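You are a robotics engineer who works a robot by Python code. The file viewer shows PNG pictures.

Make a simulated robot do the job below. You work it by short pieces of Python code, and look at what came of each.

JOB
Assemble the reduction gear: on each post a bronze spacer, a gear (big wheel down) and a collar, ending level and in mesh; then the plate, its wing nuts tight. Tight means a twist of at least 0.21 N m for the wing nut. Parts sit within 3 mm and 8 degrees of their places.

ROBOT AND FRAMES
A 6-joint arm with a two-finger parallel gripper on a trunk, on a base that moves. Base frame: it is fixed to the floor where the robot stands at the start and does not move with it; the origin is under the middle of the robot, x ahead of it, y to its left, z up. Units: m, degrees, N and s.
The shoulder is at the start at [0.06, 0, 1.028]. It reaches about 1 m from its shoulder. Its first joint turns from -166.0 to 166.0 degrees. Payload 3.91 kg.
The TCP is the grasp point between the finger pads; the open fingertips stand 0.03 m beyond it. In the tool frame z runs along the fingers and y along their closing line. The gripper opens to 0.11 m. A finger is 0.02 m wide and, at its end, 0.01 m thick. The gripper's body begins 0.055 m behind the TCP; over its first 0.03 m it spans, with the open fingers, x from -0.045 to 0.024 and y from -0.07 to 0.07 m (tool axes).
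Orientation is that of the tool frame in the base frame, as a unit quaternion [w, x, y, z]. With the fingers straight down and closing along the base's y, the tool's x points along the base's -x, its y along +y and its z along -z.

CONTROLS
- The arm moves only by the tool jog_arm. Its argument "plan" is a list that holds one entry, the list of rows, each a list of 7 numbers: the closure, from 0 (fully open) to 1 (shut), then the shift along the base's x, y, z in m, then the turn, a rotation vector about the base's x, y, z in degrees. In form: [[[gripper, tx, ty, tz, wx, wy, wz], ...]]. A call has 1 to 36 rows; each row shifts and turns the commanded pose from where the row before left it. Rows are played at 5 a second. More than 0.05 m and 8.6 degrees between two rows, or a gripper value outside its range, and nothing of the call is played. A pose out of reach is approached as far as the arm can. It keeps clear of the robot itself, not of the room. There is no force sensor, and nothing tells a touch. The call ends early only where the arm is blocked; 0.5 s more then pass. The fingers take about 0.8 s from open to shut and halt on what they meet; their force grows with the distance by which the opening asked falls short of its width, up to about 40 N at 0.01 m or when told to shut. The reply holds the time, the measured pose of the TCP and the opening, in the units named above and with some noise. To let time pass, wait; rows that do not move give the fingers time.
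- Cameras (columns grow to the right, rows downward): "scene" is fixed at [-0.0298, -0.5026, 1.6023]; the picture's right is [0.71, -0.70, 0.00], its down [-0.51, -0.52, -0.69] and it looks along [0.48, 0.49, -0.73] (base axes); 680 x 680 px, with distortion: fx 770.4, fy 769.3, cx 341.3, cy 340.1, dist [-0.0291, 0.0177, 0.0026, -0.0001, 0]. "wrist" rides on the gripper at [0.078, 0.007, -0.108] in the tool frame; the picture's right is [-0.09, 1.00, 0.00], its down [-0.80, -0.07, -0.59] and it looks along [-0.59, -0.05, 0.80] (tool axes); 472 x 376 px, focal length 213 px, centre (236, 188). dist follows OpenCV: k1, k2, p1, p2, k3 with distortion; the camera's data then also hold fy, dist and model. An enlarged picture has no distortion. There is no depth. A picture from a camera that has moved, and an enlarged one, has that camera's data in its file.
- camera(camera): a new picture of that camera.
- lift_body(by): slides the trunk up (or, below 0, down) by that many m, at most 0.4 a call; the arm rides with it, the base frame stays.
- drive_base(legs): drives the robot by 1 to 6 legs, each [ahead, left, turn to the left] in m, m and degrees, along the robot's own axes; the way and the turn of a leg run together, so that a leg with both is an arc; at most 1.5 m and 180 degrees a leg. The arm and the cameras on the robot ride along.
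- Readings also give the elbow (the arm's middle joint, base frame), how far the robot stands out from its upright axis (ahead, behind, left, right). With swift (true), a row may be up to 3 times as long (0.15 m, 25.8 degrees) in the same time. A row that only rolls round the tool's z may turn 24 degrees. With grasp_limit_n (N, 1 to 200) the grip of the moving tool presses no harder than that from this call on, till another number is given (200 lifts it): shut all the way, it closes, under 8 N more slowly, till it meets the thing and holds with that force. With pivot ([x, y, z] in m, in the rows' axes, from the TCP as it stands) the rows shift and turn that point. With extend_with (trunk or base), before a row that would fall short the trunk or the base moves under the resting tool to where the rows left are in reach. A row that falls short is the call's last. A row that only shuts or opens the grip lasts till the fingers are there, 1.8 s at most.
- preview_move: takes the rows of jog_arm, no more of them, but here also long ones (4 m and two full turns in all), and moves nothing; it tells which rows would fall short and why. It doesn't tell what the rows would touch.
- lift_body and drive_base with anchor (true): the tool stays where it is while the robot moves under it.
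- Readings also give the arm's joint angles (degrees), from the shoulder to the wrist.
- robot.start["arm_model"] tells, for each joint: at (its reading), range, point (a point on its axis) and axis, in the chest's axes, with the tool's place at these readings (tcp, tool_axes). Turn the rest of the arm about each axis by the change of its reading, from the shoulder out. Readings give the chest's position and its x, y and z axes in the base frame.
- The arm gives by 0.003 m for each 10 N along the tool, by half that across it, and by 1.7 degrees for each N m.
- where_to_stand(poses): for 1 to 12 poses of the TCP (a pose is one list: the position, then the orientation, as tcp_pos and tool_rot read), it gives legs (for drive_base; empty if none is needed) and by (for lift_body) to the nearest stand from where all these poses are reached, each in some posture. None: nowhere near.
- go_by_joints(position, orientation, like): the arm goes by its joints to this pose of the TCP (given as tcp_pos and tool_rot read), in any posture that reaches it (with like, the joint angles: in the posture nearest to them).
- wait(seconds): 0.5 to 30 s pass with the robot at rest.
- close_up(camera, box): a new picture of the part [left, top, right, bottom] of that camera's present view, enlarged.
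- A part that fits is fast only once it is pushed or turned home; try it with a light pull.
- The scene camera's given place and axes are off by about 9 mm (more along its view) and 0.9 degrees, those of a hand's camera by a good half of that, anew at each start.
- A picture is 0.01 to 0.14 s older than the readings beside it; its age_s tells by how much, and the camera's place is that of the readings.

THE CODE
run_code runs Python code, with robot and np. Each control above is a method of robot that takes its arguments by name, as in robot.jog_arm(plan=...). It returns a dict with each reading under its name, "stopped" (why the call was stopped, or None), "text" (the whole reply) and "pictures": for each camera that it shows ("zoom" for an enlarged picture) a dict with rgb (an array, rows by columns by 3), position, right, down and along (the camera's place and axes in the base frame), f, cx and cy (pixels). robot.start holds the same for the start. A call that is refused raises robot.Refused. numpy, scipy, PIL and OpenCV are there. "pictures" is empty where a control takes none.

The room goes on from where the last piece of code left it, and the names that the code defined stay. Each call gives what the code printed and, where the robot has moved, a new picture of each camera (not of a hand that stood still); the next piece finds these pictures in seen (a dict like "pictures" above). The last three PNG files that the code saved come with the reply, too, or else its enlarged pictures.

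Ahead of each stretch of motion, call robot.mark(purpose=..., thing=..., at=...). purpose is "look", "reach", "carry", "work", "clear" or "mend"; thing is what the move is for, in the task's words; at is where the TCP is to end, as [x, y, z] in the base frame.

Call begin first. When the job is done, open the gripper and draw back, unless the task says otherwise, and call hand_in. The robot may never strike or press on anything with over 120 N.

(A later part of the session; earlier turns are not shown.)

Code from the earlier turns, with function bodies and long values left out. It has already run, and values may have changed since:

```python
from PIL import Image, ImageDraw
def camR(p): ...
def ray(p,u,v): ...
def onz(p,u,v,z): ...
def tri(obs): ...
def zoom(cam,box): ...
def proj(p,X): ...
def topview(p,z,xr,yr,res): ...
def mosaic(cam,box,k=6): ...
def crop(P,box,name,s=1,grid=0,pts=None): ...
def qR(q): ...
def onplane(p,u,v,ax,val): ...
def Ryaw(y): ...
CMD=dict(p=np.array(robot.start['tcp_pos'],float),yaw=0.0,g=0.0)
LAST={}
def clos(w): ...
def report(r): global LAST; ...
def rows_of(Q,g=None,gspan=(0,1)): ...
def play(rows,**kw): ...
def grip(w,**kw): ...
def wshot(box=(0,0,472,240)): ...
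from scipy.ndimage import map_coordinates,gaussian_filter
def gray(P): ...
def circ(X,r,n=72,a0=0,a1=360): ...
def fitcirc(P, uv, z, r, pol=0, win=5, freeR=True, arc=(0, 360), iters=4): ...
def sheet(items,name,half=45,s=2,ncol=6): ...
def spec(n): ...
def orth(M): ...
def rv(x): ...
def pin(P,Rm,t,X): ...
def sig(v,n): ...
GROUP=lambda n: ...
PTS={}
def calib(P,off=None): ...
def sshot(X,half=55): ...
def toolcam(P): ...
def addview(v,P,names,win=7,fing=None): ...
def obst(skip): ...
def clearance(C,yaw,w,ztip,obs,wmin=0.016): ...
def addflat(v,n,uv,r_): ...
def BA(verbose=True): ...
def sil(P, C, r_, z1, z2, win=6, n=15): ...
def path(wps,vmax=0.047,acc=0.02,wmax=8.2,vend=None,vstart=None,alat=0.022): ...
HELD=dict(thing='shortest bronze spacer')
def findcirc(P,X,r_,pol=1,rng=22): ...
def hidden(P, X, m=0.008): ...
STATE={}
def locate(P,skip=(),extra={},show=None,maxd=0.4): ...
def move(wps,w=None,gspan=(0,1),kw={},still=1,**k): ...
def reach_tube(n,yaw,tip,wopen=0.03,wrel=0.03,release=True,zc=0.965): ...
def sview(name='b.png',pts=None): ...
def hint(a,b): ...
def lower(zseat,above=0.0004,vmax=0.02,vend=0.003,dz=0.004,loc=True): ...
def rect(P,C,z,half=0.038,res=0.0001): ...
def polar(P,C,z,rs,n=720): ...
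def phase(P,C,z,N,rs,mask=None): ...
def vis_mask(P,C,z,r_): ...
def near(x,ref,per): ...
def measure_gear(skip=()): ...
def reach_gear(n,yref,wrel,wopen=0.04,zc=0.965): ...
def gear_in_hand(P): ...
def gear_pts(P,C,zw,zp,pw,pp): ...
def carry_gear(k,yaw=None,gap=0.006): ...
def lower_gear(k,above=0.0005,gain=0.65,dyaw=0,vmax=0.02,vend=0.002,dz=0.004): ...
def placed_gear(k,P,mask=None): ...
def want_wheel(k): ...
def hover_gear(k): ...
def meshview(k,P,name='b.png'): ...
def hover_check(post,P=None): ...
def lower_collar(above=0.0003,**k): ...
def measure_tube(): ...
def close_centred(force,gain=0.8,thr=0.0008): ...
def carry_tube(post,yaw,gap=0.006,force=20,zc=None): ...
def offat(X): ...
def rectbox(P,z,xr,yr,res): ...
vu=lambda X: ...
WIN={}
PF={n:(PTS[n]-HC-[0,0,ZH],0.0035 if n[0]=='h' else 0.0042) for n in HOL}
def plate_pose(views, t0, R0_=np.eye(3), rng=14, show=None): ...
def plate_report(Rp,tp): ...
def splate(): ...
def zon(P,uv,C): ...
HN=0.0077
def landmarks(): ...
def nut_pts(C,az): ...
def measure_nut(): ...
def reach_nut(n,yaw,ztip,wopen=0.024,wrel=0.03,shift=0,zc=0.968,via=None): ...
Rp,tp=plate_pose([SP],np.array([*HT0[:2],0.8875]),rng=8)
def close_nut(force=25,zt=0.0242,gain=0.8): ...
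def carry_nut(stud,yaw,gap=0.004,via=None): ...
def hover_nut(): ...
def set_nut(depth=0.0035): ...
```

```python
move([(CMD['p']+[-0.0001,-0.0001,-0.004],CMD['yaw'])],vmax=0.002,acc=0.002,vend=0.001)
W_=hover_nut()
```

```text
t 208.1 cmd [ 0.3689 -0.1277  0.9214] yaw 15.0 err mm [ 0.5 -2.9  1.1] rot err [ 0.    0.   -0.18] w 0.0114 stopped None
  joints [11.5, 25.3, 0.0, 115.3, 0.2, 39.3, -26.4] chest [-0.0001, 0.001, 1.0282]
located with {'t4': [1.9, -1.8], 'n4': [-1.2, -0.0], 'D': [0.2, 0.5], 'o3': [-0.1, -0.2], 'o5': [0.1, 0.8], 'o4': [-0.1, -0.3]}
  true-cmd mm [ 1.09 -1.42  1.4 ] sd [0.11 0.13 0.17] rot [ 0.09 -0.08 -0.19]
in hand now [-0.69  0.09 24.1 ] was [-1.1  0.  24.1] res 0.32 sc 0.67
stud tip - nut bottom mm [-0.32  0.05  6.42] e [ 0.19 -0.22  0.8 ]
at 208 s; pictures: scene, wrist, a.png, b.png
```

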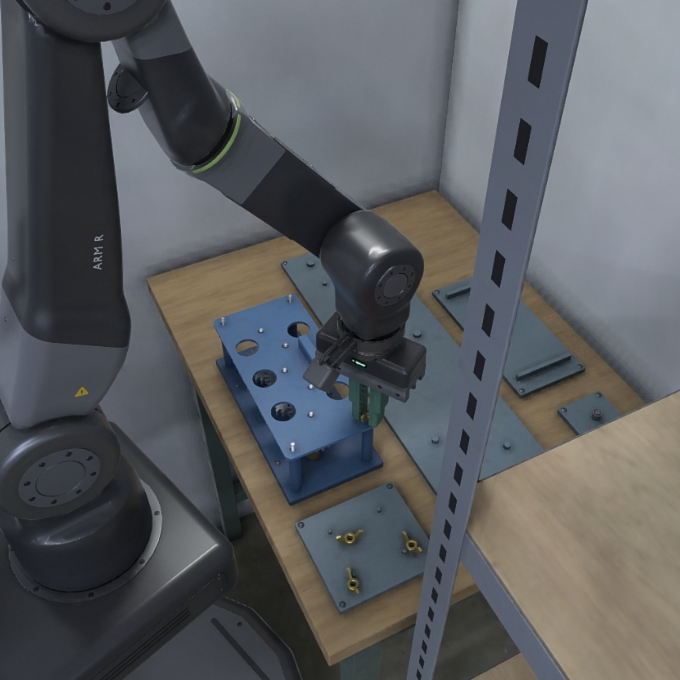

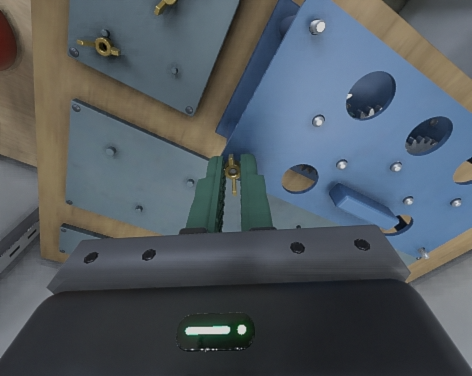

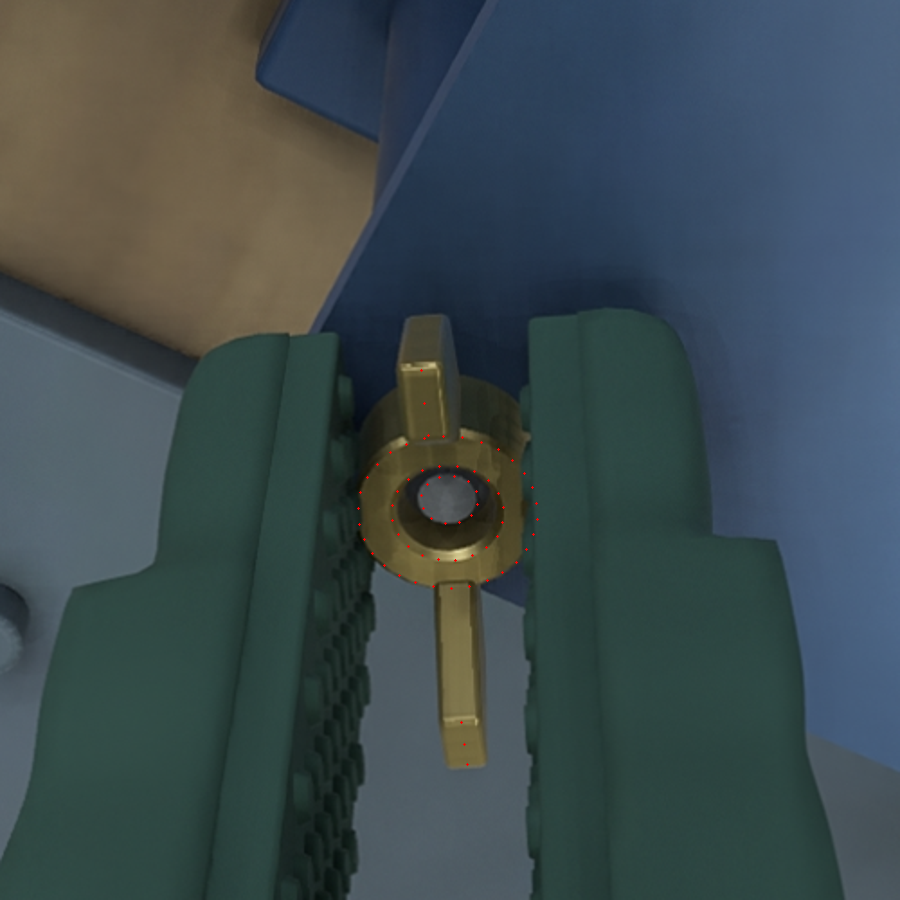

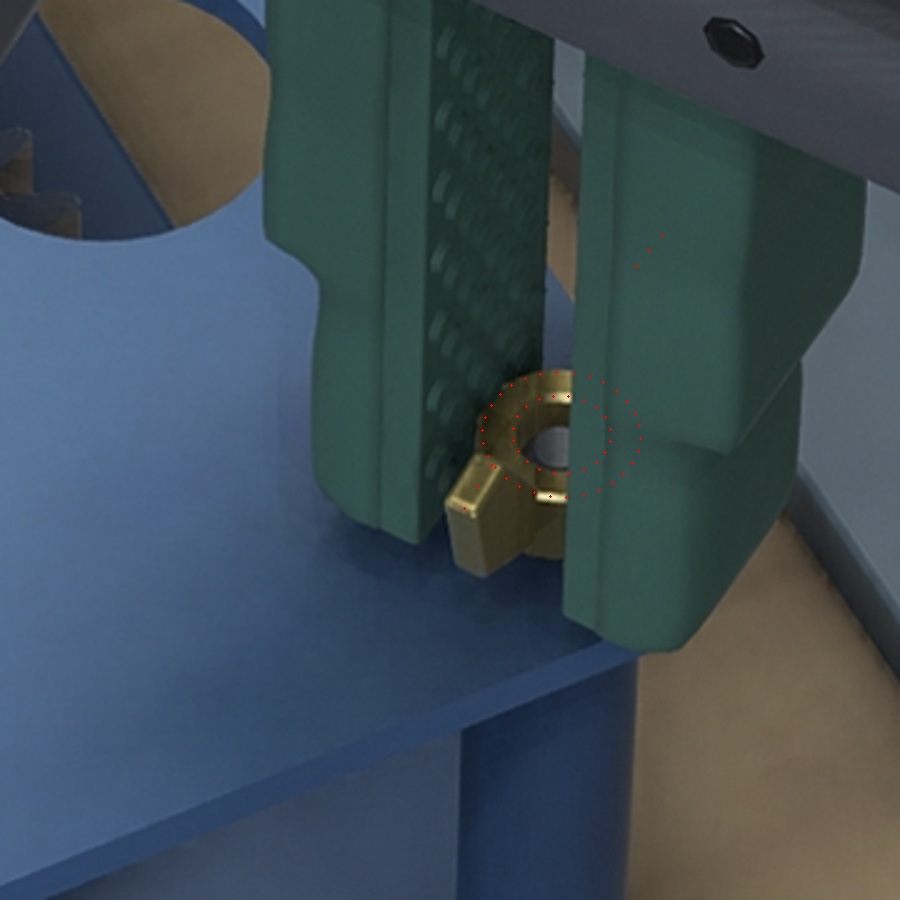

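```python
def roll_rows(deg,g,dz=0,piv=(0,0),shift=(0,0),steps=None):
    a=abs(deg)
    if steps is None:
        n=int(np.ceil((a-36)/23.9))+2 if a>60 else max(2,int(np.ceil(a/15)))
        steps=np.array([13.]+[23.9]*(n-2)+[23.]) if False else np.r_[0.6,np.ones(max(n-2,0)),0.6]
        steps=steps*a/steps.sum()
        while steps.max()>23.95:
            steps=np.r_[0.6,np.ones(len(steps)-1),0.6];steps=steps*a/steps.sum()
    rows=[];y=CMD['yaw'];pv=np.array([piv[0],piv[1],0.])
    for s in steps:
        y2=y+np.sign(deg)*s;d=Ryaw(y)@pv-Ryaw(y2)@pv+np.array([shift[0],shift[1],dz])*s/a
        rows.append([g,float(d[0]),float(d[1]),float(d[2]),0.,0.,float(y2-y)]);y=y2
    return rows
robot.mark(purpose='work',thing='wing nut',at=(CMD['p']+offat(0)).tolist())
rows=roll_rows(-180,1.0,dz=-0.0005,piv=(-0.0011,0))+[[1.0,0,0,0,0,0,0]]
print(np.array(rows))
try: play(rows)
except robot.Refused as e: print('refused',e)
W_=hover_nut()
```

```text
[[  1.      -0.       0.0002  -0.       0.       0.     -13.1707]
 [  1.       0.0001   0.0004  -0.0001   0.       0.     -21.9512]
 [  1.       0.0002   0.0004  -0.0001   0.       0.     -21.9512]
 [  1.       0.0003   0.0003  -0.0001   0.       0.     -21.9512]
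 [  1.       0.0004   0.0001  -0.0001   0.       0.     -21.9512]
 [  1.       0.0004  -0.0001  -0.0001   0.       0.     -21.9512]
 [  1.       0.0004  -0.0002  -0.0001   0.       0.     -21.9512]
 [  1.       0.0003  -0.0003  -0.0001   0.       0.     -21.9512]
 [  1.       0.0001  -0.0002  -0.       0.       0.     -13.1707]
 [  1.       0.       0.       0.       0.       0.       0.    ]]
t 210.3 cmd [ 0.371  -0.1271  0.9209] yaw -165.0 err mm [ 1.3 -0.8  1.1] rot err [0.1  0.13 0.06] w 0.0114 stopped None
  joints [11.4, 25.7, 0.0, 114.8, 0.2, 39.7, 153.5] chest [-0.0004, 0.0011, 1.0282]
located with {'n1': [0.3, -0.4], 'n4': [1.3, 1.6], 'o5': [-0.1, 0.2], 'o4': [0.2, 0.5], 'w2': [-0.6, -2.1]}
  true-cmd mm [ 0.29 -1.76  1.49] sd [0.2  0.19 0.27] rot [0.19 0.15 1.37]
in hand now [-1.08 -0.09 24.1 ] was [-1.1  0.  24.1] res 0.03 sc 1.00
stud tip - nut bottom mm [0.61 0.36 6.83] e [-0.61 -0.56  0.89]
at 210 s; pictures: scene, wrist, a.png, b.png
```

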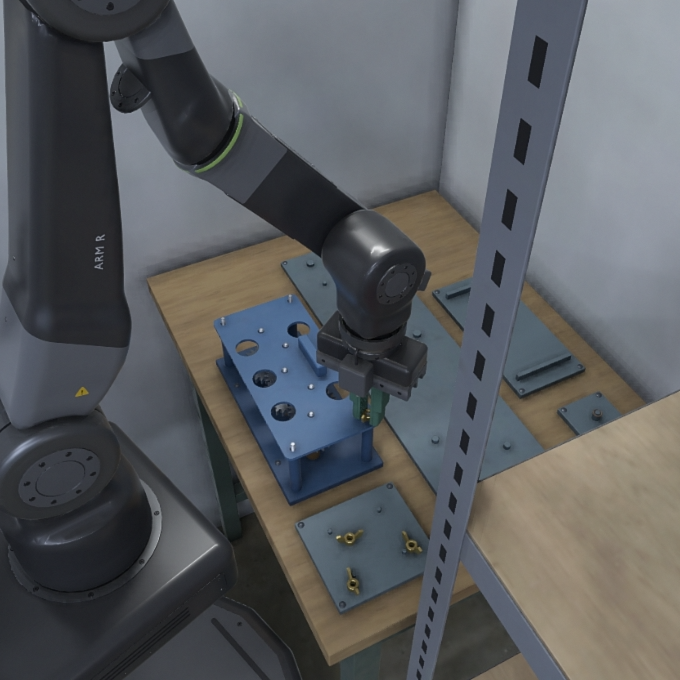

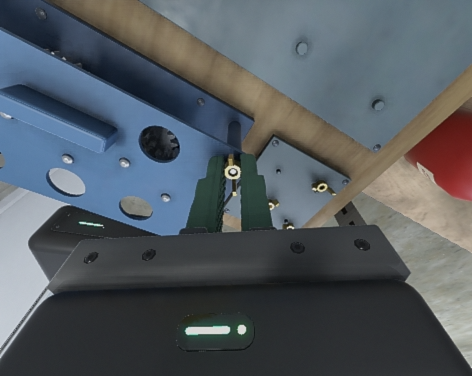

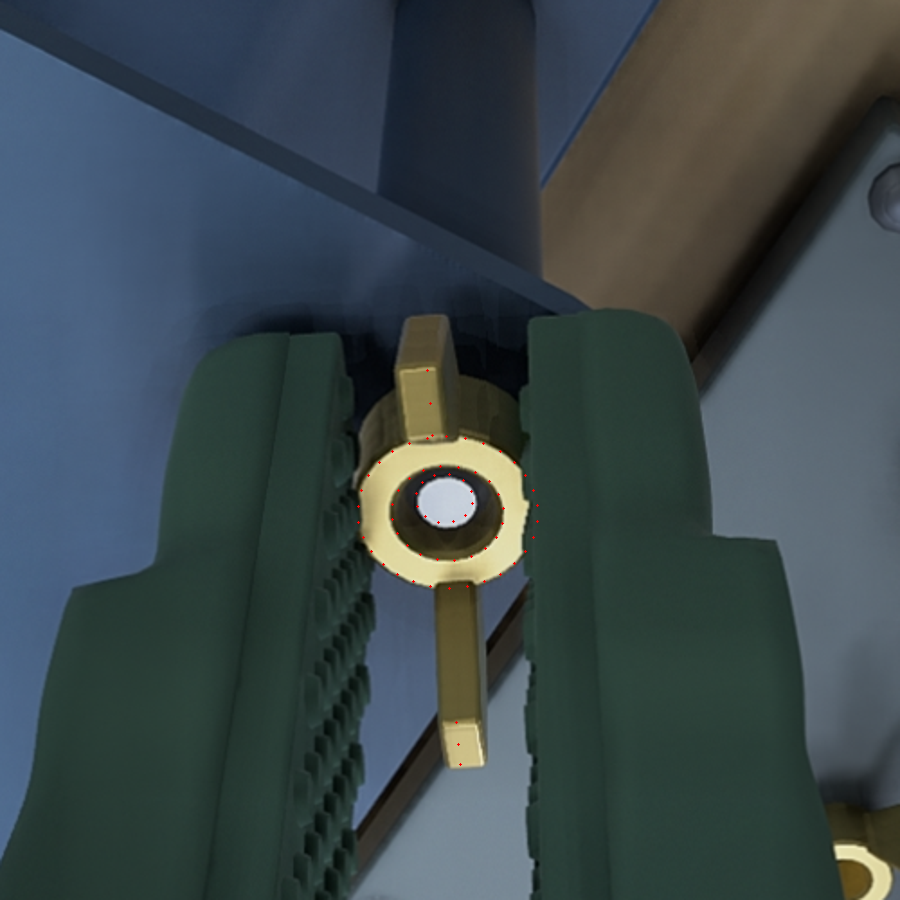

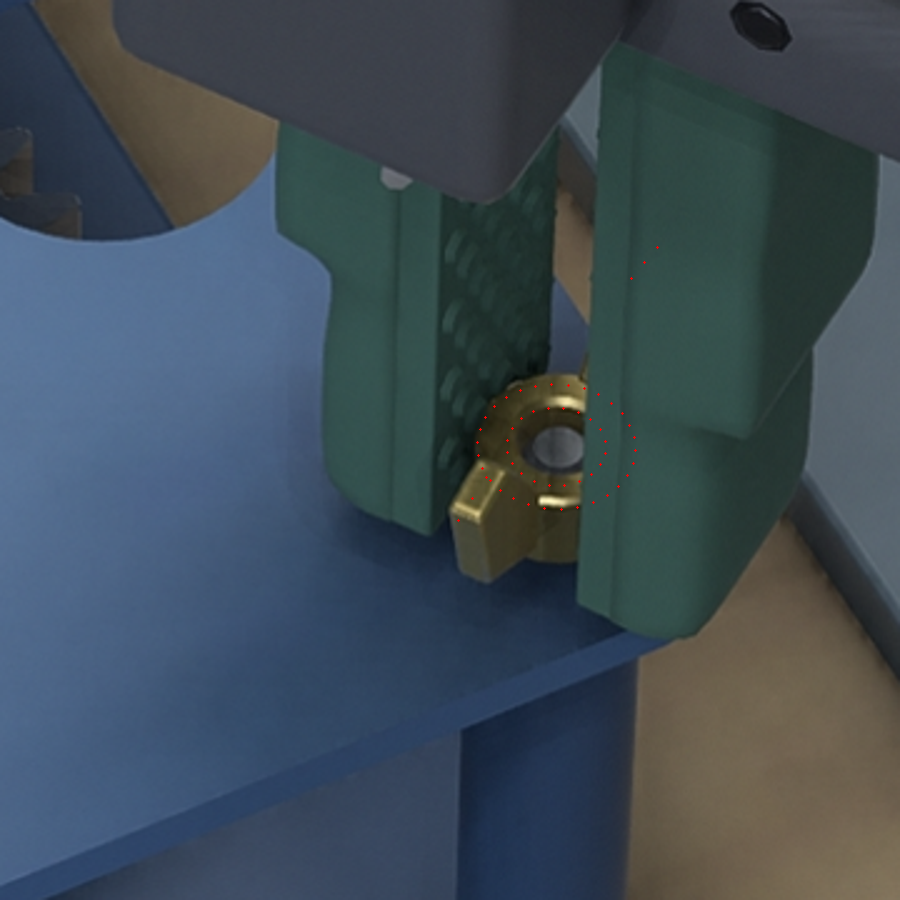

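```python
def nut_state(name='a.png',P=None,zguess=None):
    # nut height and wing angle from the hand camera alone, relative to the stud's tip
    P=P or calib(wshot((194,132,272,198)),np.array(LAST['tcp_pos'])-CMD['p']);TC=toolcam(P)
    zs=CMD['p'][2]+0.0006-PTS[HELD['stud']][2]
    c1,r1,res1,Y1,sc1=findcirc(TC,[0,0,zs],0.00195,-1,rng=22)
    zg=zs-(zguess if zguess is not None else HELD.get('gap',0.003)+HN-0.0096)
    c2,r2,res2,Y2,sc2=max([findcirc(TC,[Y1[0],Y1[1],zg],0.0038,1,rng=6),findcirc(TC,[Y1[0],Y1[1],zg],0.0038,0,rng=6)],key=lambda a:a[4]-a[2])
    o,d=ray(TC,*c2);zt=o[2]+d[2]*(Y1[0]-o[0])/d[0];gap=0.0096+(zs-zt)-HN
    top=np.array([Y1[0],Y1[1],zt]);G=gray(TC).mean(2)
    def wp(a,s,r_,dy): 
        e=np.array([np.cos(a),np.sin(a),0]);n=np.array([-e[1],e[0],0]);return top+s*(e*r_+n*dy)-[0,0,0.0086-(r_-0.0113)*0.17]
    def score(a):
        v=0
        for s in (1,-1):
            rs=np.linspace(0.0118,0.015,6)
            for dy in (1,-1):
                A_=proj(TC,[wp(a,s,r_,dy*0.0009) for r_ in rs]);B_=proj(TC,[wp(a,s,r_,dy*0.0018) for r_ in rs])
                v+=np.tanh(np.mean(map_coordinates(G,A_.T[::-1],order=1,mode='nearest')-map_coordinates(G,B_.T[::-1],order=1,mode='nearest'))/40)
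        return v
    As=np.radians(np.arange(-50,50,0.25));sc=gaussian_filter(np.array([score(a) for a in As]),2);a=As[sc.argmax()]
    rel=-np.degrees(a);HELD.update(gap=gap,rel=rel,studtool=Y1)
    print('nut gap over plate %.2f mm; wings lag the hand by %.1f deg (sc %.1f); stud in tool'%(gap*1e3,rel,sc.max()),np.round(Y1[:2]*1e3,2),'fits %.2f/%.2f %.2f/%.2f'%(res1,sc1,res2,sc2),'w',LAST['width'])
    pts=np.concatenate([circ(Y1,r1,12),circ(top,0.0038,24),[wp(a,s,r_,0) for s in (1,-1) for r_ in (0.0115,0.0135,0.0155)]])
    if name: crop(P,[0,0,*P['rgb'].shape[1::-1]],name,s=2,pts=proj(TC,pts))
    return P
nut_state('b.png');HELD['turned']=180
def regrip(back=180,force=15,wopen=0.04,z=0.9201):
    tgt=PTS[HELD['stud']]-offat(0);sh=tgt[:2]-CMD['p'][:2]
    g=clos(wopen)
    play([[g,0,0,0,0,0,0]]+roll_rows(back,g,dz=z-CMD['p'][2],shift=sh)+[[1.0,0,0,0,0,0,0]],grasp_limit_n=force)
def stroke(deg=180,still=1):
    play(roll_rows(-deg,1.0,dz=-deg/360*0.001)+[[1.0,0,0,0,0,0,0]]*still);HELD['turned']+=deg
regrip();nut_state('c.png');stroke();nut_state('a.png')
```

```text
nut gap over plate 3.29 mm; wings lag the hand by 0.5 deg (sc 3.7); stud in tool [-0.19  0.02] fits 0.00/1.00 0.01/1.00 w 0.0114
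t 216.4 cmd [ 0.3699 -0.1275  0.9201] yaw 15.0 err mm [ 1.7 -2.1 -0.5] rot err [0.07 0.36 0.06] w 0.0116 stopped None
  joints [11.3, 25.9, 0.0, 115.1, 0.0, 39.2, -26.3] chest [-0.0001, 0.0009, 1.0282]
nut gap over plate 3.39 mm; wings lag the hand by -0.8 deg (sc 1.4); stud in tool [ 0.44 -0.1 ] fits 0.04/1.00 0.25/0.86 w 0.0116
t 218.8 cmd [ 0.3699 -0.1275  0.9196] yaw -165.0 err mm [ 0.3 -1.2  0.3] rot err [-0.04  0.34  0.06] w 0.0116 stopped None
  joints [11.3, 25.9, 0.0, 115.3, -0.2, 39.0, 153.8] chest [-0.0002, 0.0007, 1.0282]
nut gap over plate 2.81 mm; wings lag the hand by 1.2 deg (sc 3.6); stud in tool [ 0.35 -0.06] fits 0.01/1.00 0.01/1.00 w 0.0116
at 219 s; pictures: scene, wrist, b.png, c.png, a.png
```

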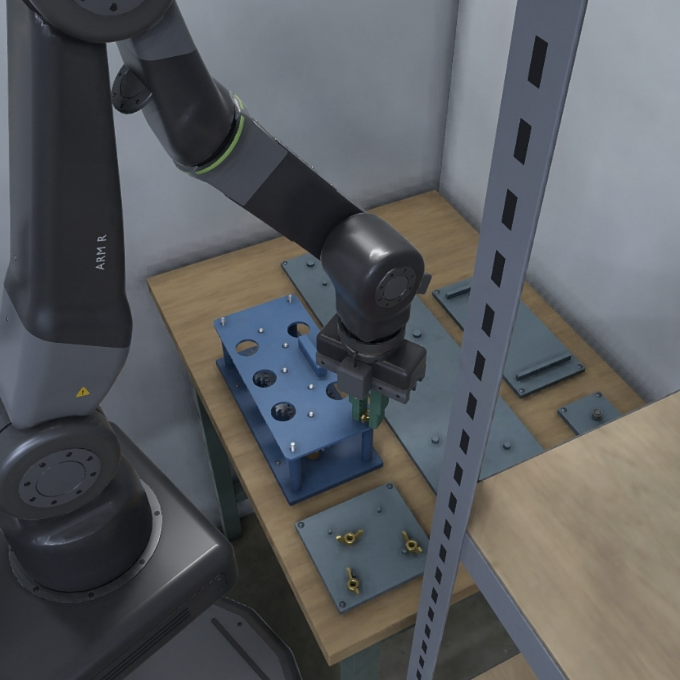

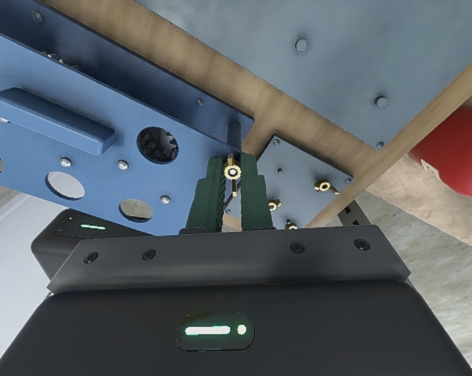

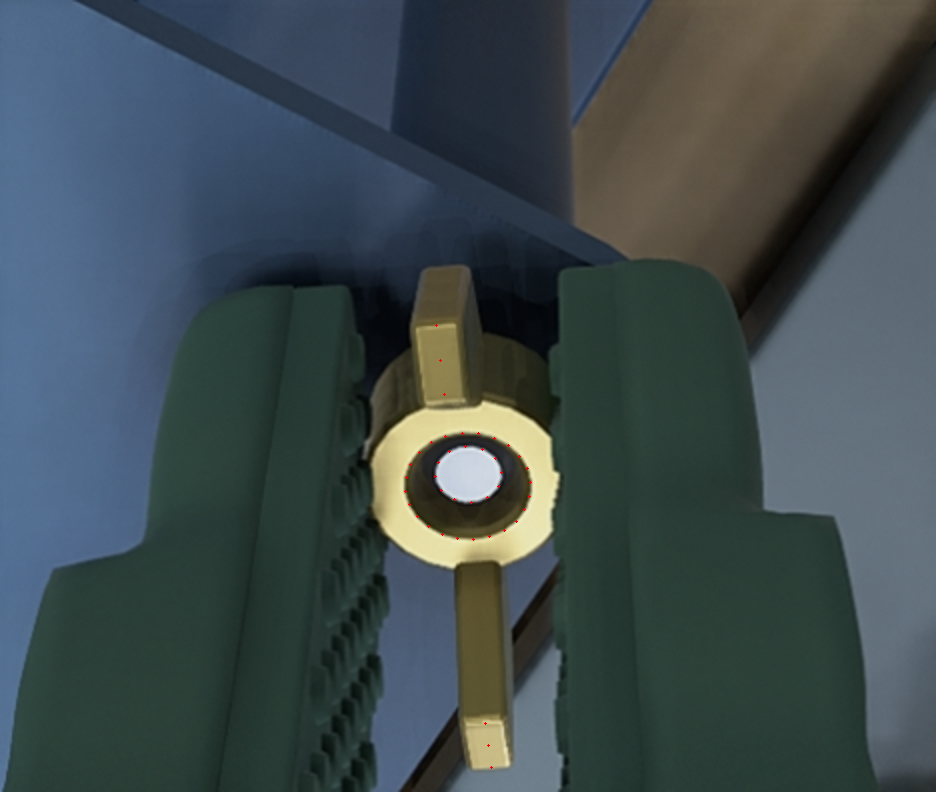

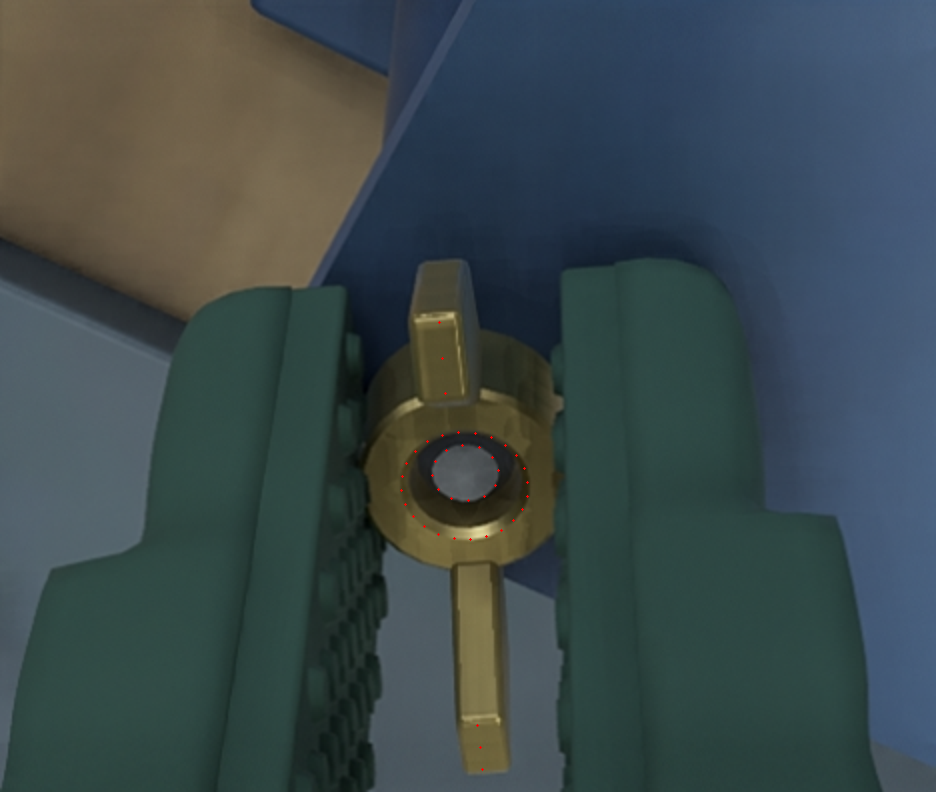

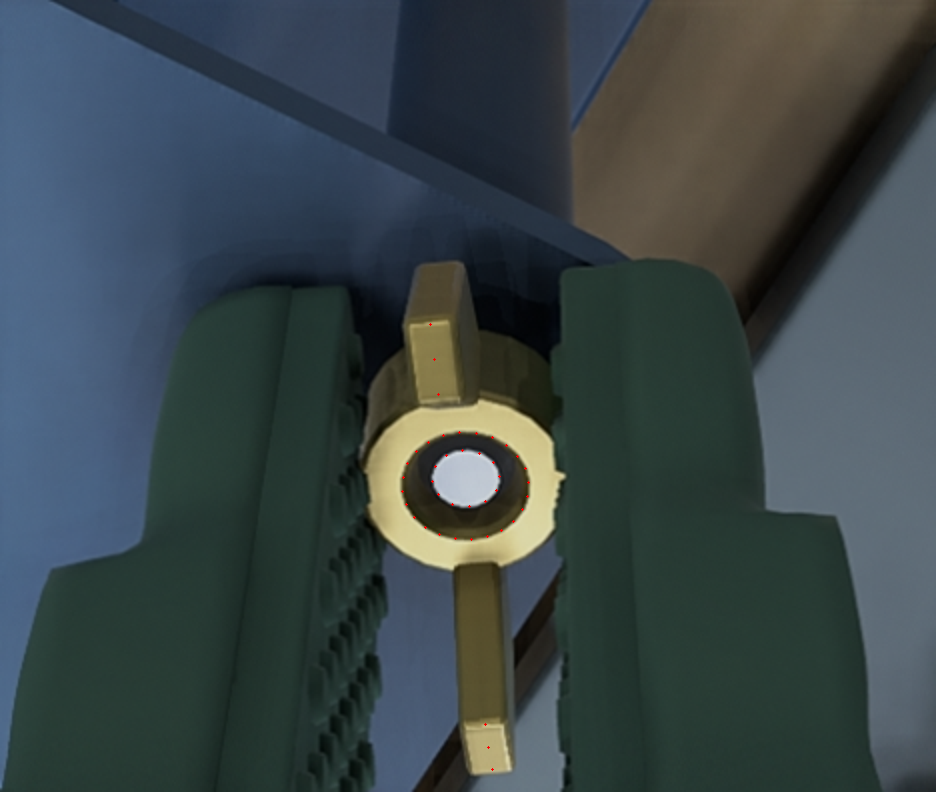

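```python
import inspect
robot.mark(purpose='work',thing='wing nut',at=[0.3708,-0.1287,0.9202])
for k in range(3):
    regrip();stroke()
    nut_state('a.png')
    print('turned',HELD['turned'])
    if HELD['rel']>6 or HELD['gap']<0.0009: break
```

```text
t 224.3 cmd [ 0.3699 -0.1275  0.9201] yaw 15.0 err mm [ 0.6 -1.7  1.7] rot err [-0.01  0.11  0.17] w 0.0114 stopped None
  joints [11.3, 25.7, 0.0, 115.2, -0.1, 39.1, -26.4] chest [-0.0001, 0.0009, 1.0281]
t 226.5 cmd [ 0.3699 -0.1275  0.9196] yaw -165.0 err mm [ 0.6 -1.6  1.7] rot err [-0.23 -0.03  0.17] w 0.0113 stopped None
  joints [11.1, 25.7, 0.0, 115.4, -0.4, 38.9, 154.2] chest [-0.0, 0.0007, 1.0282]
nut gap over plate 2.31 mm; wings lag the hand by 1.5 deg (sc 3.7); stud in tool [0.36 0.03] fits 0.00/1.00 0.00/1.00 w 0.0113
turned 540
t 231.8 cmd [ 0.3699 -0.1275  0.9201] yaw 15.0 err mm [ 0.7 -1.6  1.7] rot err [-0.21 -0.14  0.17] w 0.0113 stopped None
  joints [11.1, 25.6, 0.0, 115.4, -0.3, 38.9, -26.1] chest [-0.0002, 0.0004, 1.0282]
t 234.1 cmd [ 0.3699 -0.1275  0.9196] yaw -165.0 err mm [ 0.3 -1.7  1.7] rot err [-0.21 -0.14 -0.18] w 0.0113 stopped None
  joints [11.2, 25.6, 0.0, 115.5, -0.2, 38.7, 154.1] chest [-0.0001, 0.0004, 1.0281]
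nut gap over plate 1.80 mm; wings lag the hand by 2.0 deg (sc 3.7); stud in tool [0.51 0.04] fits 0.00/1.00 0.00/1.00 w 0.0113
turned 720
t 239.4 cmd [ 0.3699 -0.1275  0.9201] yaw 15.0 err mm [ 0.3 -2.1 -0.6] rot err [0.11 0.01 0.17] w 0.0114 stopped None
  joints [11.3, 25.7, 0.0, 115.3, 0.1, 39.0, -26.5] chest [0.0001, 0.0006, 1.0281]
t 241.6 cmd [ 0.3699 -0.1275  0.9196] yaw -165.0 err mm [ 0.  -2.  -0.6] rot err [-0.26  0.2   0.29] w 0.0113 stopped None
  joints [11.0, 25.8, 0.0, 115.4, -0.5, 38.8, 154.0] chest [-0.0002, 0.0005, 1.0282]
nut gap over plate 1.29 mm; wings lag the hand by 2.2 deg (sc 3.8); stud in tool [ 0.18 -0.01] fits 0.01/1.00 0.00/1.00 w 0.0113
turned 900
at 242 s; pictures: scene, wrist, a.png
```

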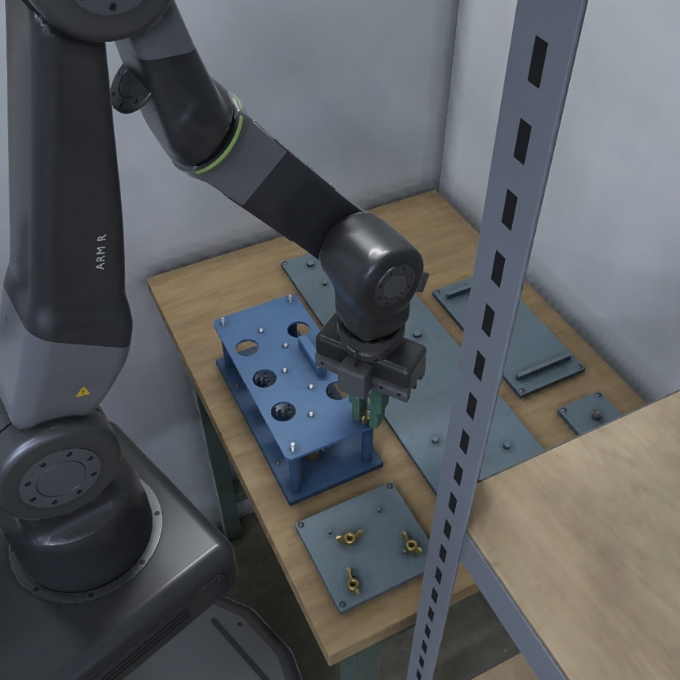

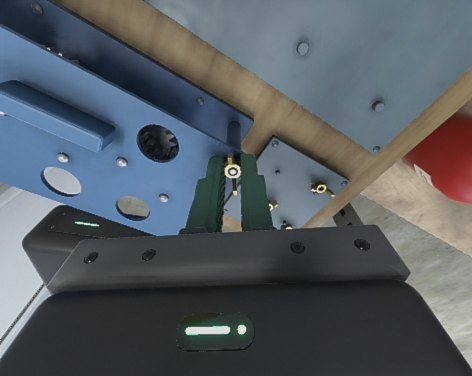

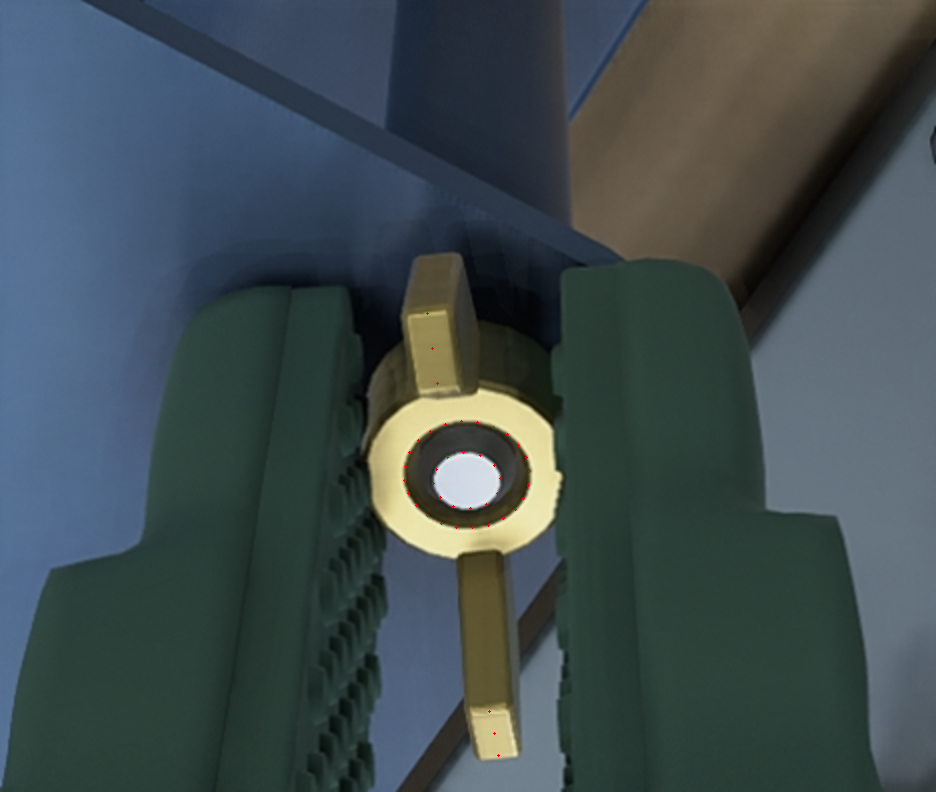

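```python
regrip();stroke()
nut_state('a.png');print(HELD['turned'])
```

```text
t 246.9 cmd [ 0.3699 -0.1275  0.9201] yaw 15.0 err mm [ 0.7 -1.9 -0.1] rot err [-0.14  0.21  0.29] w 0.0114 stopped None
  joints [11.2, 25.7, 0.0, 115.2, -0.2, 39.3, -26.3] chest [0.0001, 0.0006, 1.0281]
t 249.1 cmd [ 0.3699 -0.1275  0.9196] yaw -165.0 err mm [-0.1 -2.2 -0.1] rot err [0.07 0.36 0.29] w 0.0113 stopped None
  joints [11.3, 25.9, 0.0, 115.1, -0.2, 39.4, 153.6] chest [-0.0004, 0.0008, 1.0282]
nut gap over plate 0.78 mm; wings lag the hand by 2.2 deg (sc 3.7); stud in tool [ 0.77 -0.01] fits 0.01/1.00 0.02/1.00 w 0.0113
1080
at 249 s; pictures: scene, wrist, a.png
```

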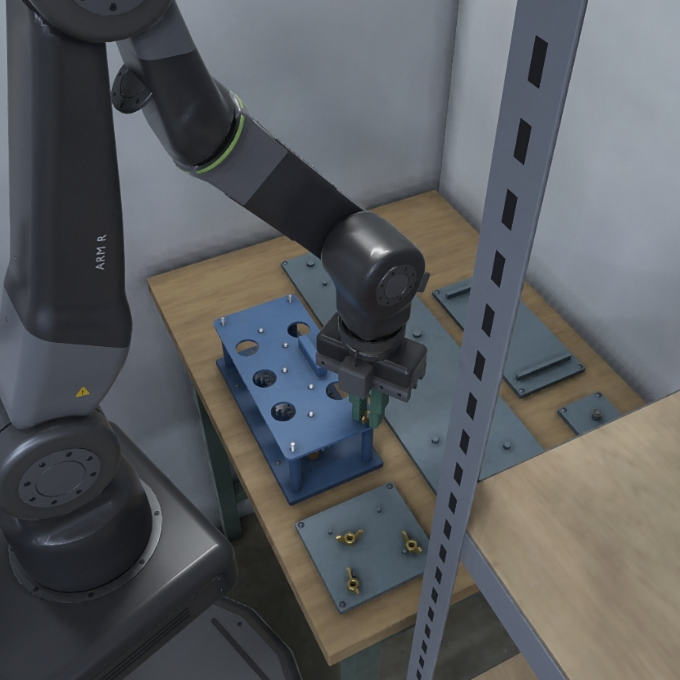

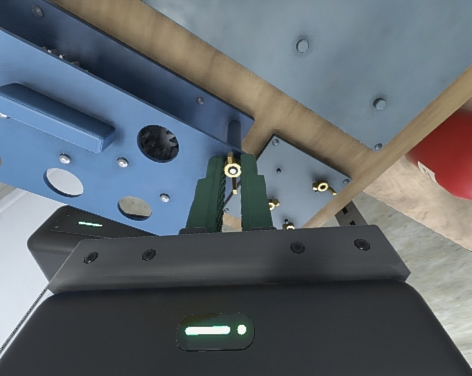

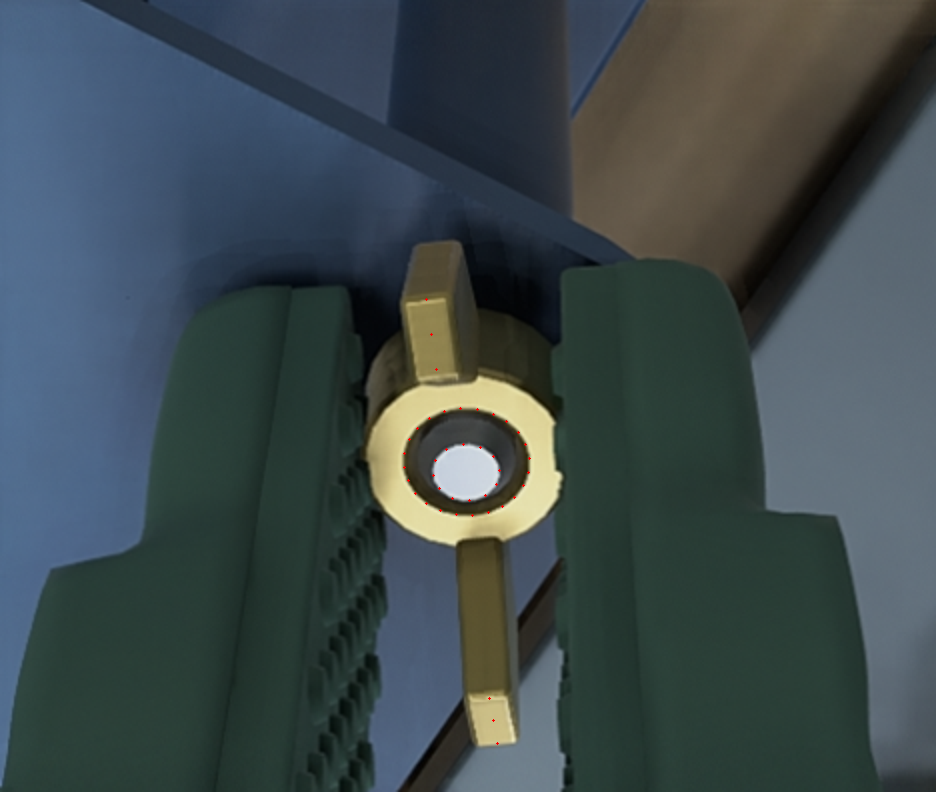

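```python
regrip();stroke(100)
nut_state('a.png');print(HELD['turned'])
while HELD['rel']<5 and CMD['yaw']>-164:
    stroke(min(27,CMD['yaw']+165));nut_state('a.png');print(HELD['turned'])
```

```text
t 254.4 cmd [ 0.3699 -0.1275  0.9201] yaw 15.0 err mm [ 0.2 -2.  -0.2] rot err [-0.1  -0.13  0.17] w 0.0113 stopped None
  joints [11.3, 25.6, 0.0, 115.4, 0.0, 38.8, -26.3] chest [0.0001, 0.0006, 1.0281]
t 255.8 cmd [ 0.3699 -0.1275  0.9198] yaw -85.0 err mm [ 0.1 -2.1 -0.1] rot err [-0.24 -0.09  0.43] w 0.0113 stopped None
  joints [11.1, 25.6, 0.0, 115.5, -0.4, 38.7, 73.8] chest [-0.0001, 0.0004, 1.0281]
nut gap over plate 1.85 mm; wings lag the hand by 4.8 deg (sc 1.1); stud in tool [2.12 0.24] fits 0.67/0.67 0.82/0.59 w 0.0113
1180
t 256.5 cmd [ 0.3699 -0.1275  0.9197] yaw -112.0 err mm [ 0.1 -2.2 -0.1] rot err [-0.06  0.09  0.49] w 0.0113 stopped None
  joints [11.3, 25.7, 0.0, 115.2, 0.0, 39.0, 100.3] chest [-0.0003, 0.0007, 1.0281]
nut gap over plate 0.38 mm; wings lag the hand by 1.8 deg (sc 3.1); stud in tool [ 0.41 -0.03] fits 0.00/0.98 0.01/0.83 w 0.0113
1207
t 257.2 cmd [ 0.3699 -0.1275  0.9197] yaw -139.0 err mm [ 0.2 -2.1 -0.1] rot err [-0.12  0.32  0.37] w 0.0113 stopped None
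  joints [11.1, 25.8, 0.0, 115.2, -0.4, 39.2, 127.8] chest [-0.0002, 0.0007, 1.0282]
nut gap over plate 0.32 mm; wings lag the hand by 2.2 deg (sc 3.7); stud in tool [0.36 0.  ] fits 0.03/1.00 0.02/1.00 w 0.0113
1234
t 257.9 cmd [ 0.3699 -0.1275  0.9196] yaw -165.0 err mm [ 0.2 -2.  -0.1] rot err [-0.39  0.3   0.17] w 0.0113 stopped None
  joints [11.1, 25.8, 0.0, 115.3, -0.4, 39.0, 154.1] chest [-0.0002, 0.0005, 1.0282]
nut gap over plate 0.27 mm; wings lag the hand by 2.5 deg (sc 3.8); stud in tool [0.34 0.02] fits 0.00/1.00 0.01/1.00 w 0.0113
1260.0
at 258 s; pictures: scene, wrist, a.png
```

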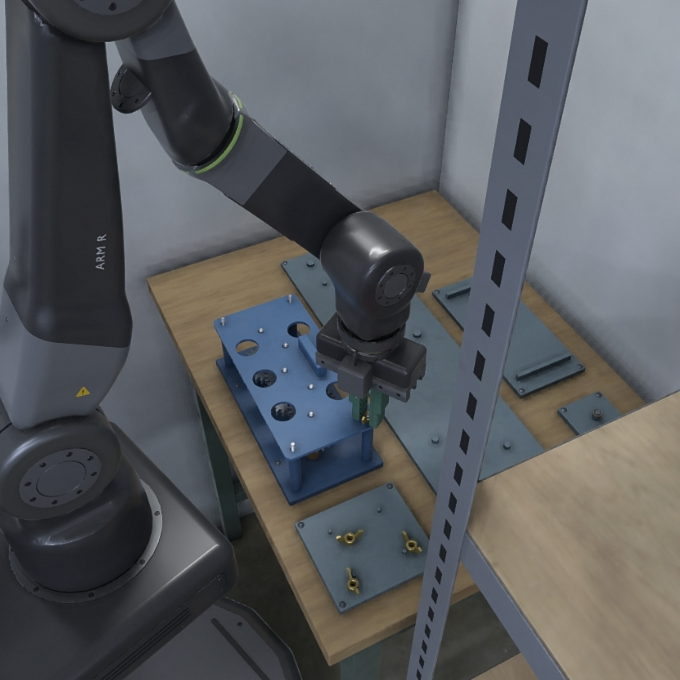

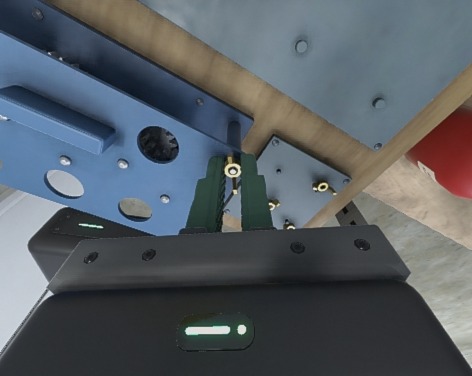

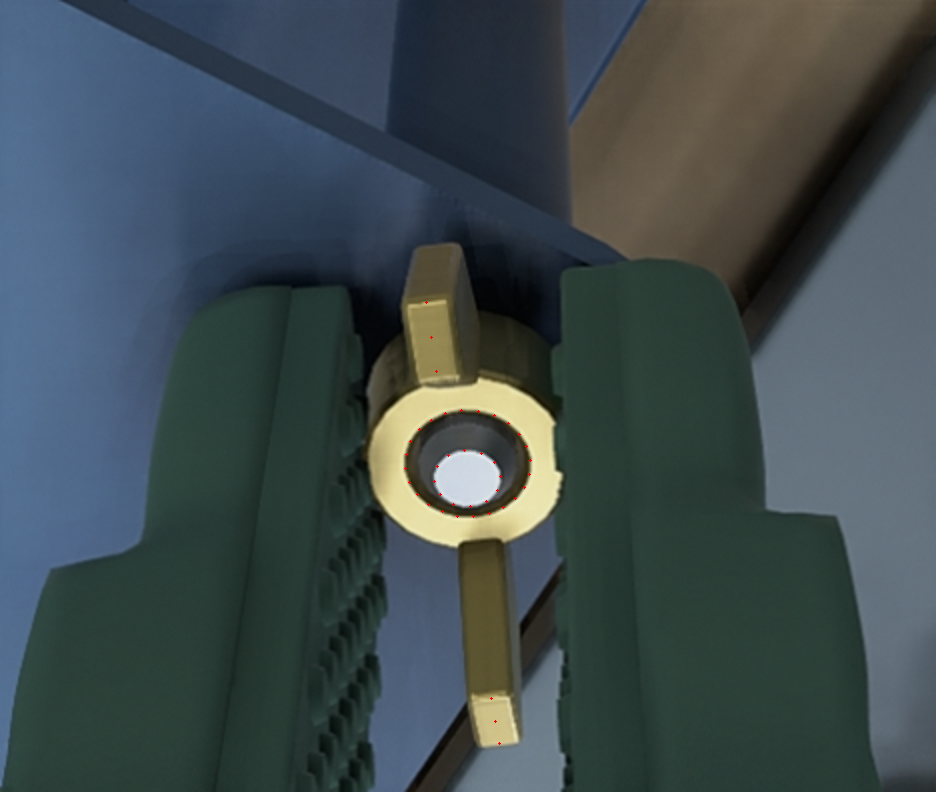

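```python
regrip()
Ps=[]
for k in range(6):
    stroke(25);Ps.append(nut_state('a.png'));print(HELD['turned'])
    if HELD['rel']>5.5 or LAST['width']>0.0118: break
```

```text
t 263.5 cmd [ 0.3699 -0.1275  0.9201] yaw 15.0 err mm [ 0.2 -0.9  2.7] rot err [-0.13  0.1   0.17] w 0.0113 stopped None
  joints [11.2, 25.6, 0.0, 115.3, -0.3, 39.1, -26.1] chest [-0.0001, 0.0008, 1.0281]
t 264.5 cmd [ 0.3699 -0.1275  0.92  ] yaw -10.0 err mm [ 0.2 -1.   2.7] rot err [-0.11  0.01 -0.1 ] w 0.0113 stopped None
  joints [11.3, 25.6, 0.0, 115.3, -0.1, 39.1, -1.1] chest [-0.0001, 0.0009, 1.0282]
nut gap over plate 0.25 mm; wings lag the hand by 1.8 deg (sc 1.0); stud in tool [ 0.69 -0.01] fits 0.01/0.98 0.02/0.86 w 0.0113
1285.0
t 265.2 cmd [ 0.3699 -0.1275  0.92  ] yaw -35.0 err mm [ 0.2 -1.   2.7] rot err [-0.22  0.07 -0.17] w 0.0113 stopped None
  joints [11.2, 25.6, 0.0, 115.4, -0.3, 39.0, 24.2] chest [0.0001, 0.0007, 1.0282]
nut gap over plate 0.12 mm; wings lag the hand by -23.8 deg (sc 0.8); stud in tool [ 0.68 -0.02] fits 0.01/0.79 0.03/0.97 w 0.0113
1310.0
t 266.0 cmd [ 0.3699 -0.1275  0.9199] yaw -60.0 err mm [ 0.1 -1.   2.7] rot err [-0.35  0.07 -0.1 ] w 0.0113 stopped None
  joints [11.0, 25.6, 0.0, 115.5, -0.6, 38.9, 49.4] chest [0.0001, 0.0006, 1.0282]
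nut gap over plate 0.61 mm; wings lag the hand by 5.2 deg (sc 1.6); stud in tool [2.73 0.48] fits 0.81/0.67 0.60/0.57 w 0.0113
1335.0
t 266.7 cmd [ 0.3699 -0.1275  0.9198] yaw -85.0 err mm [ 0.1 -1.2  2.7] rot err [-0.01  0.16 -0.06] w 0.0113 stopped None
  joints [11.3, 25.7, 0.0, 115.2, 0.0, 39.2, 73.8] chest [-0.0001, 0.0009, 1.0281]
nut gap over plate 0.98 mm; wings lag the hand by 5.8 deg (sc 1.6); stud in tool [3.09 0.68] fits 0.38/0.63 0.80/0.53 w 0.0113
1360.0
at 267 s; pictures: scene, wrist, a.png
```

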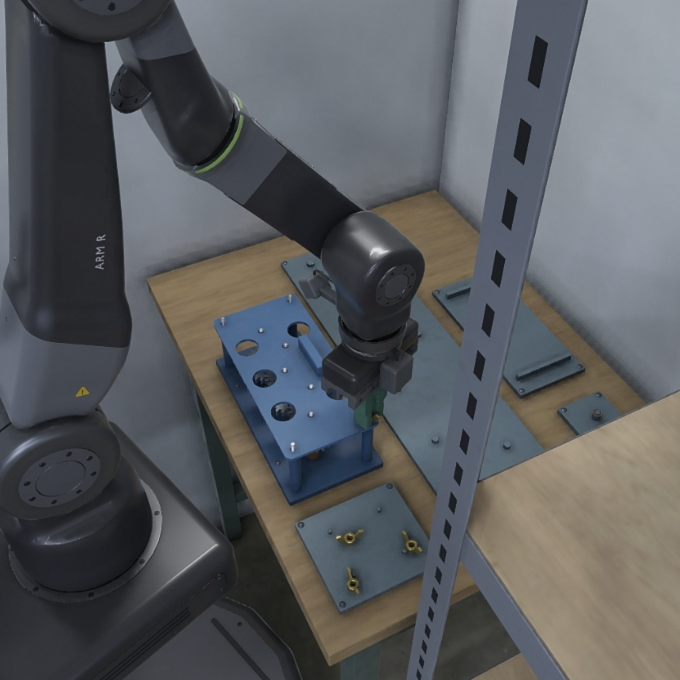

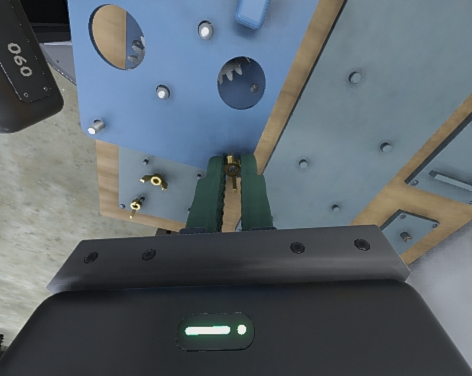

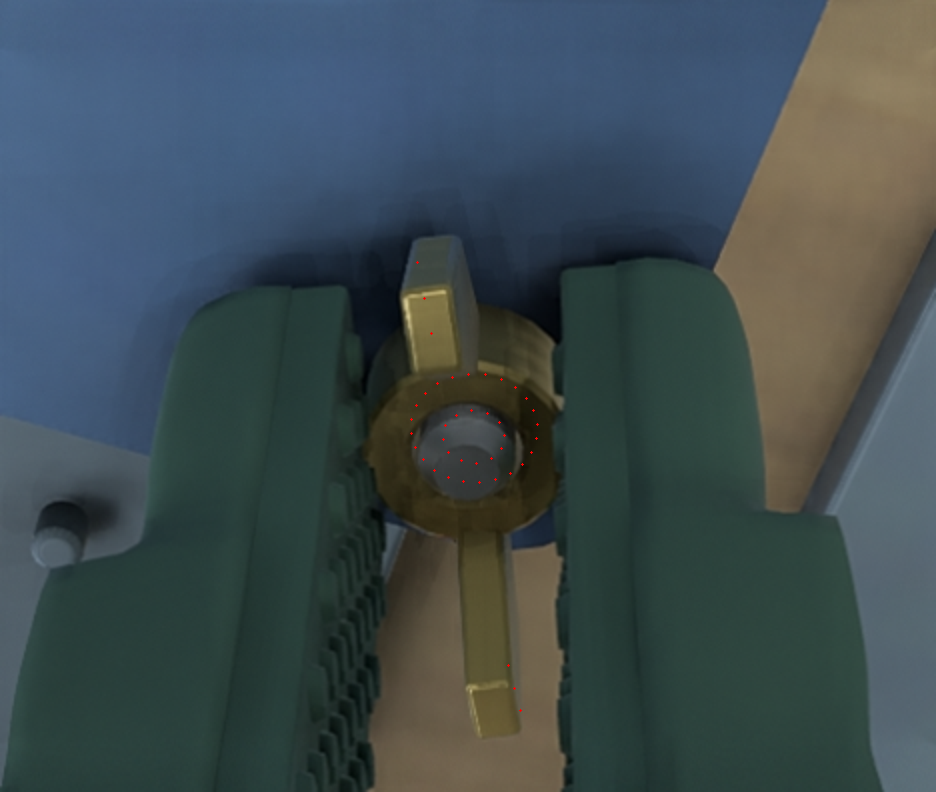

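```python
def brass(P):
    a=gaussian_filter(P['rgb'].astype(float),(1,1,0));return (a[...,1]-a[...,2])/(a[...,1]+a[...,2]+15)*(a[...,0]>a[...,1]*0.98)
def lag(P=None,name='a.png'):
    P=P or calib(wshot((194,132,272,198)),np.array(LAST['tcp_pos'])-CMD['p']);TC=toolcam(P)
    from scipy.optimize import minimize
    Bm=np.clip((brass(P)-0.12)/0.1,0,1)
    zt=CMD['p'][2]+0.0006-(0.8878+HN+max(HELD.get('gap2',0),0))
    def wp(c,a,s,r_,dy,f=1):
        e=np.array([np.cos(a),np.sin(a),0]);n=np.array([-e[1],e[0],0]);return np.array([c[0],c[1],zt])+s*(e*r_+n*dy)-[0,0,f*(0.0086-(r_-0.0113)*0.17)]
    def smp(X): return map_coordinates(Bm,proj(TC,X).T[::-1],order=1,mode='nearest').mean()
    def score(c,a):
        rs=np.linspace(0.012,0.015,5);v=0
        for s in (1,-1):
            v+=smp([wp(c,a,s,r_,dy) for r_ in rs for dy in (-0.001,-0.0005,0,0.0005,0.001)])-0.5*smp([wp(c,a,s,r_,dy) for r_ in rs for dy in (-0.0018,0.0018)])
        return v
    As=np.radians(np.arange(-45,20,0.25));c=[0.0006,0]
    sc=gaussian_filter(np.array([score(c,a) for a in As]),3);a=As[sc.argmax()]
    rel=-np.degrees(a);HELD['rel']=rel
    print('wings lag %.1f (sc %.2f) w %.4f'%(rel,sc.max(),LAST['width']))
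    if name: crop(P,[0,0,*P['rgb'].shape[1::-1]],name,s=2,pts=proj(TC,[wp(c,a,s,r_,dy) for s in (1,-1) for r_ in (0.0115,0.0135,0.0155) for dy in (-0.0013,0.0013)]))
    return P
for P in Ps: lag(P)
Image.fromarray((np.clip((brass(Ps[1])-0.12)/0.1,0,1)*255).astype('uint8')).save('b.png')
```

```text
wings lag 2.5 (sc 1.88) w 0.0113
wings lag 2.2 (sc 1.83) w 0.0113
wings lag 2.2 (sc 1.88) w 0.0113
wings lag 2.2 (sc 1.90) w 0.0113
at 267 s; pictures: a.png, b.png
```

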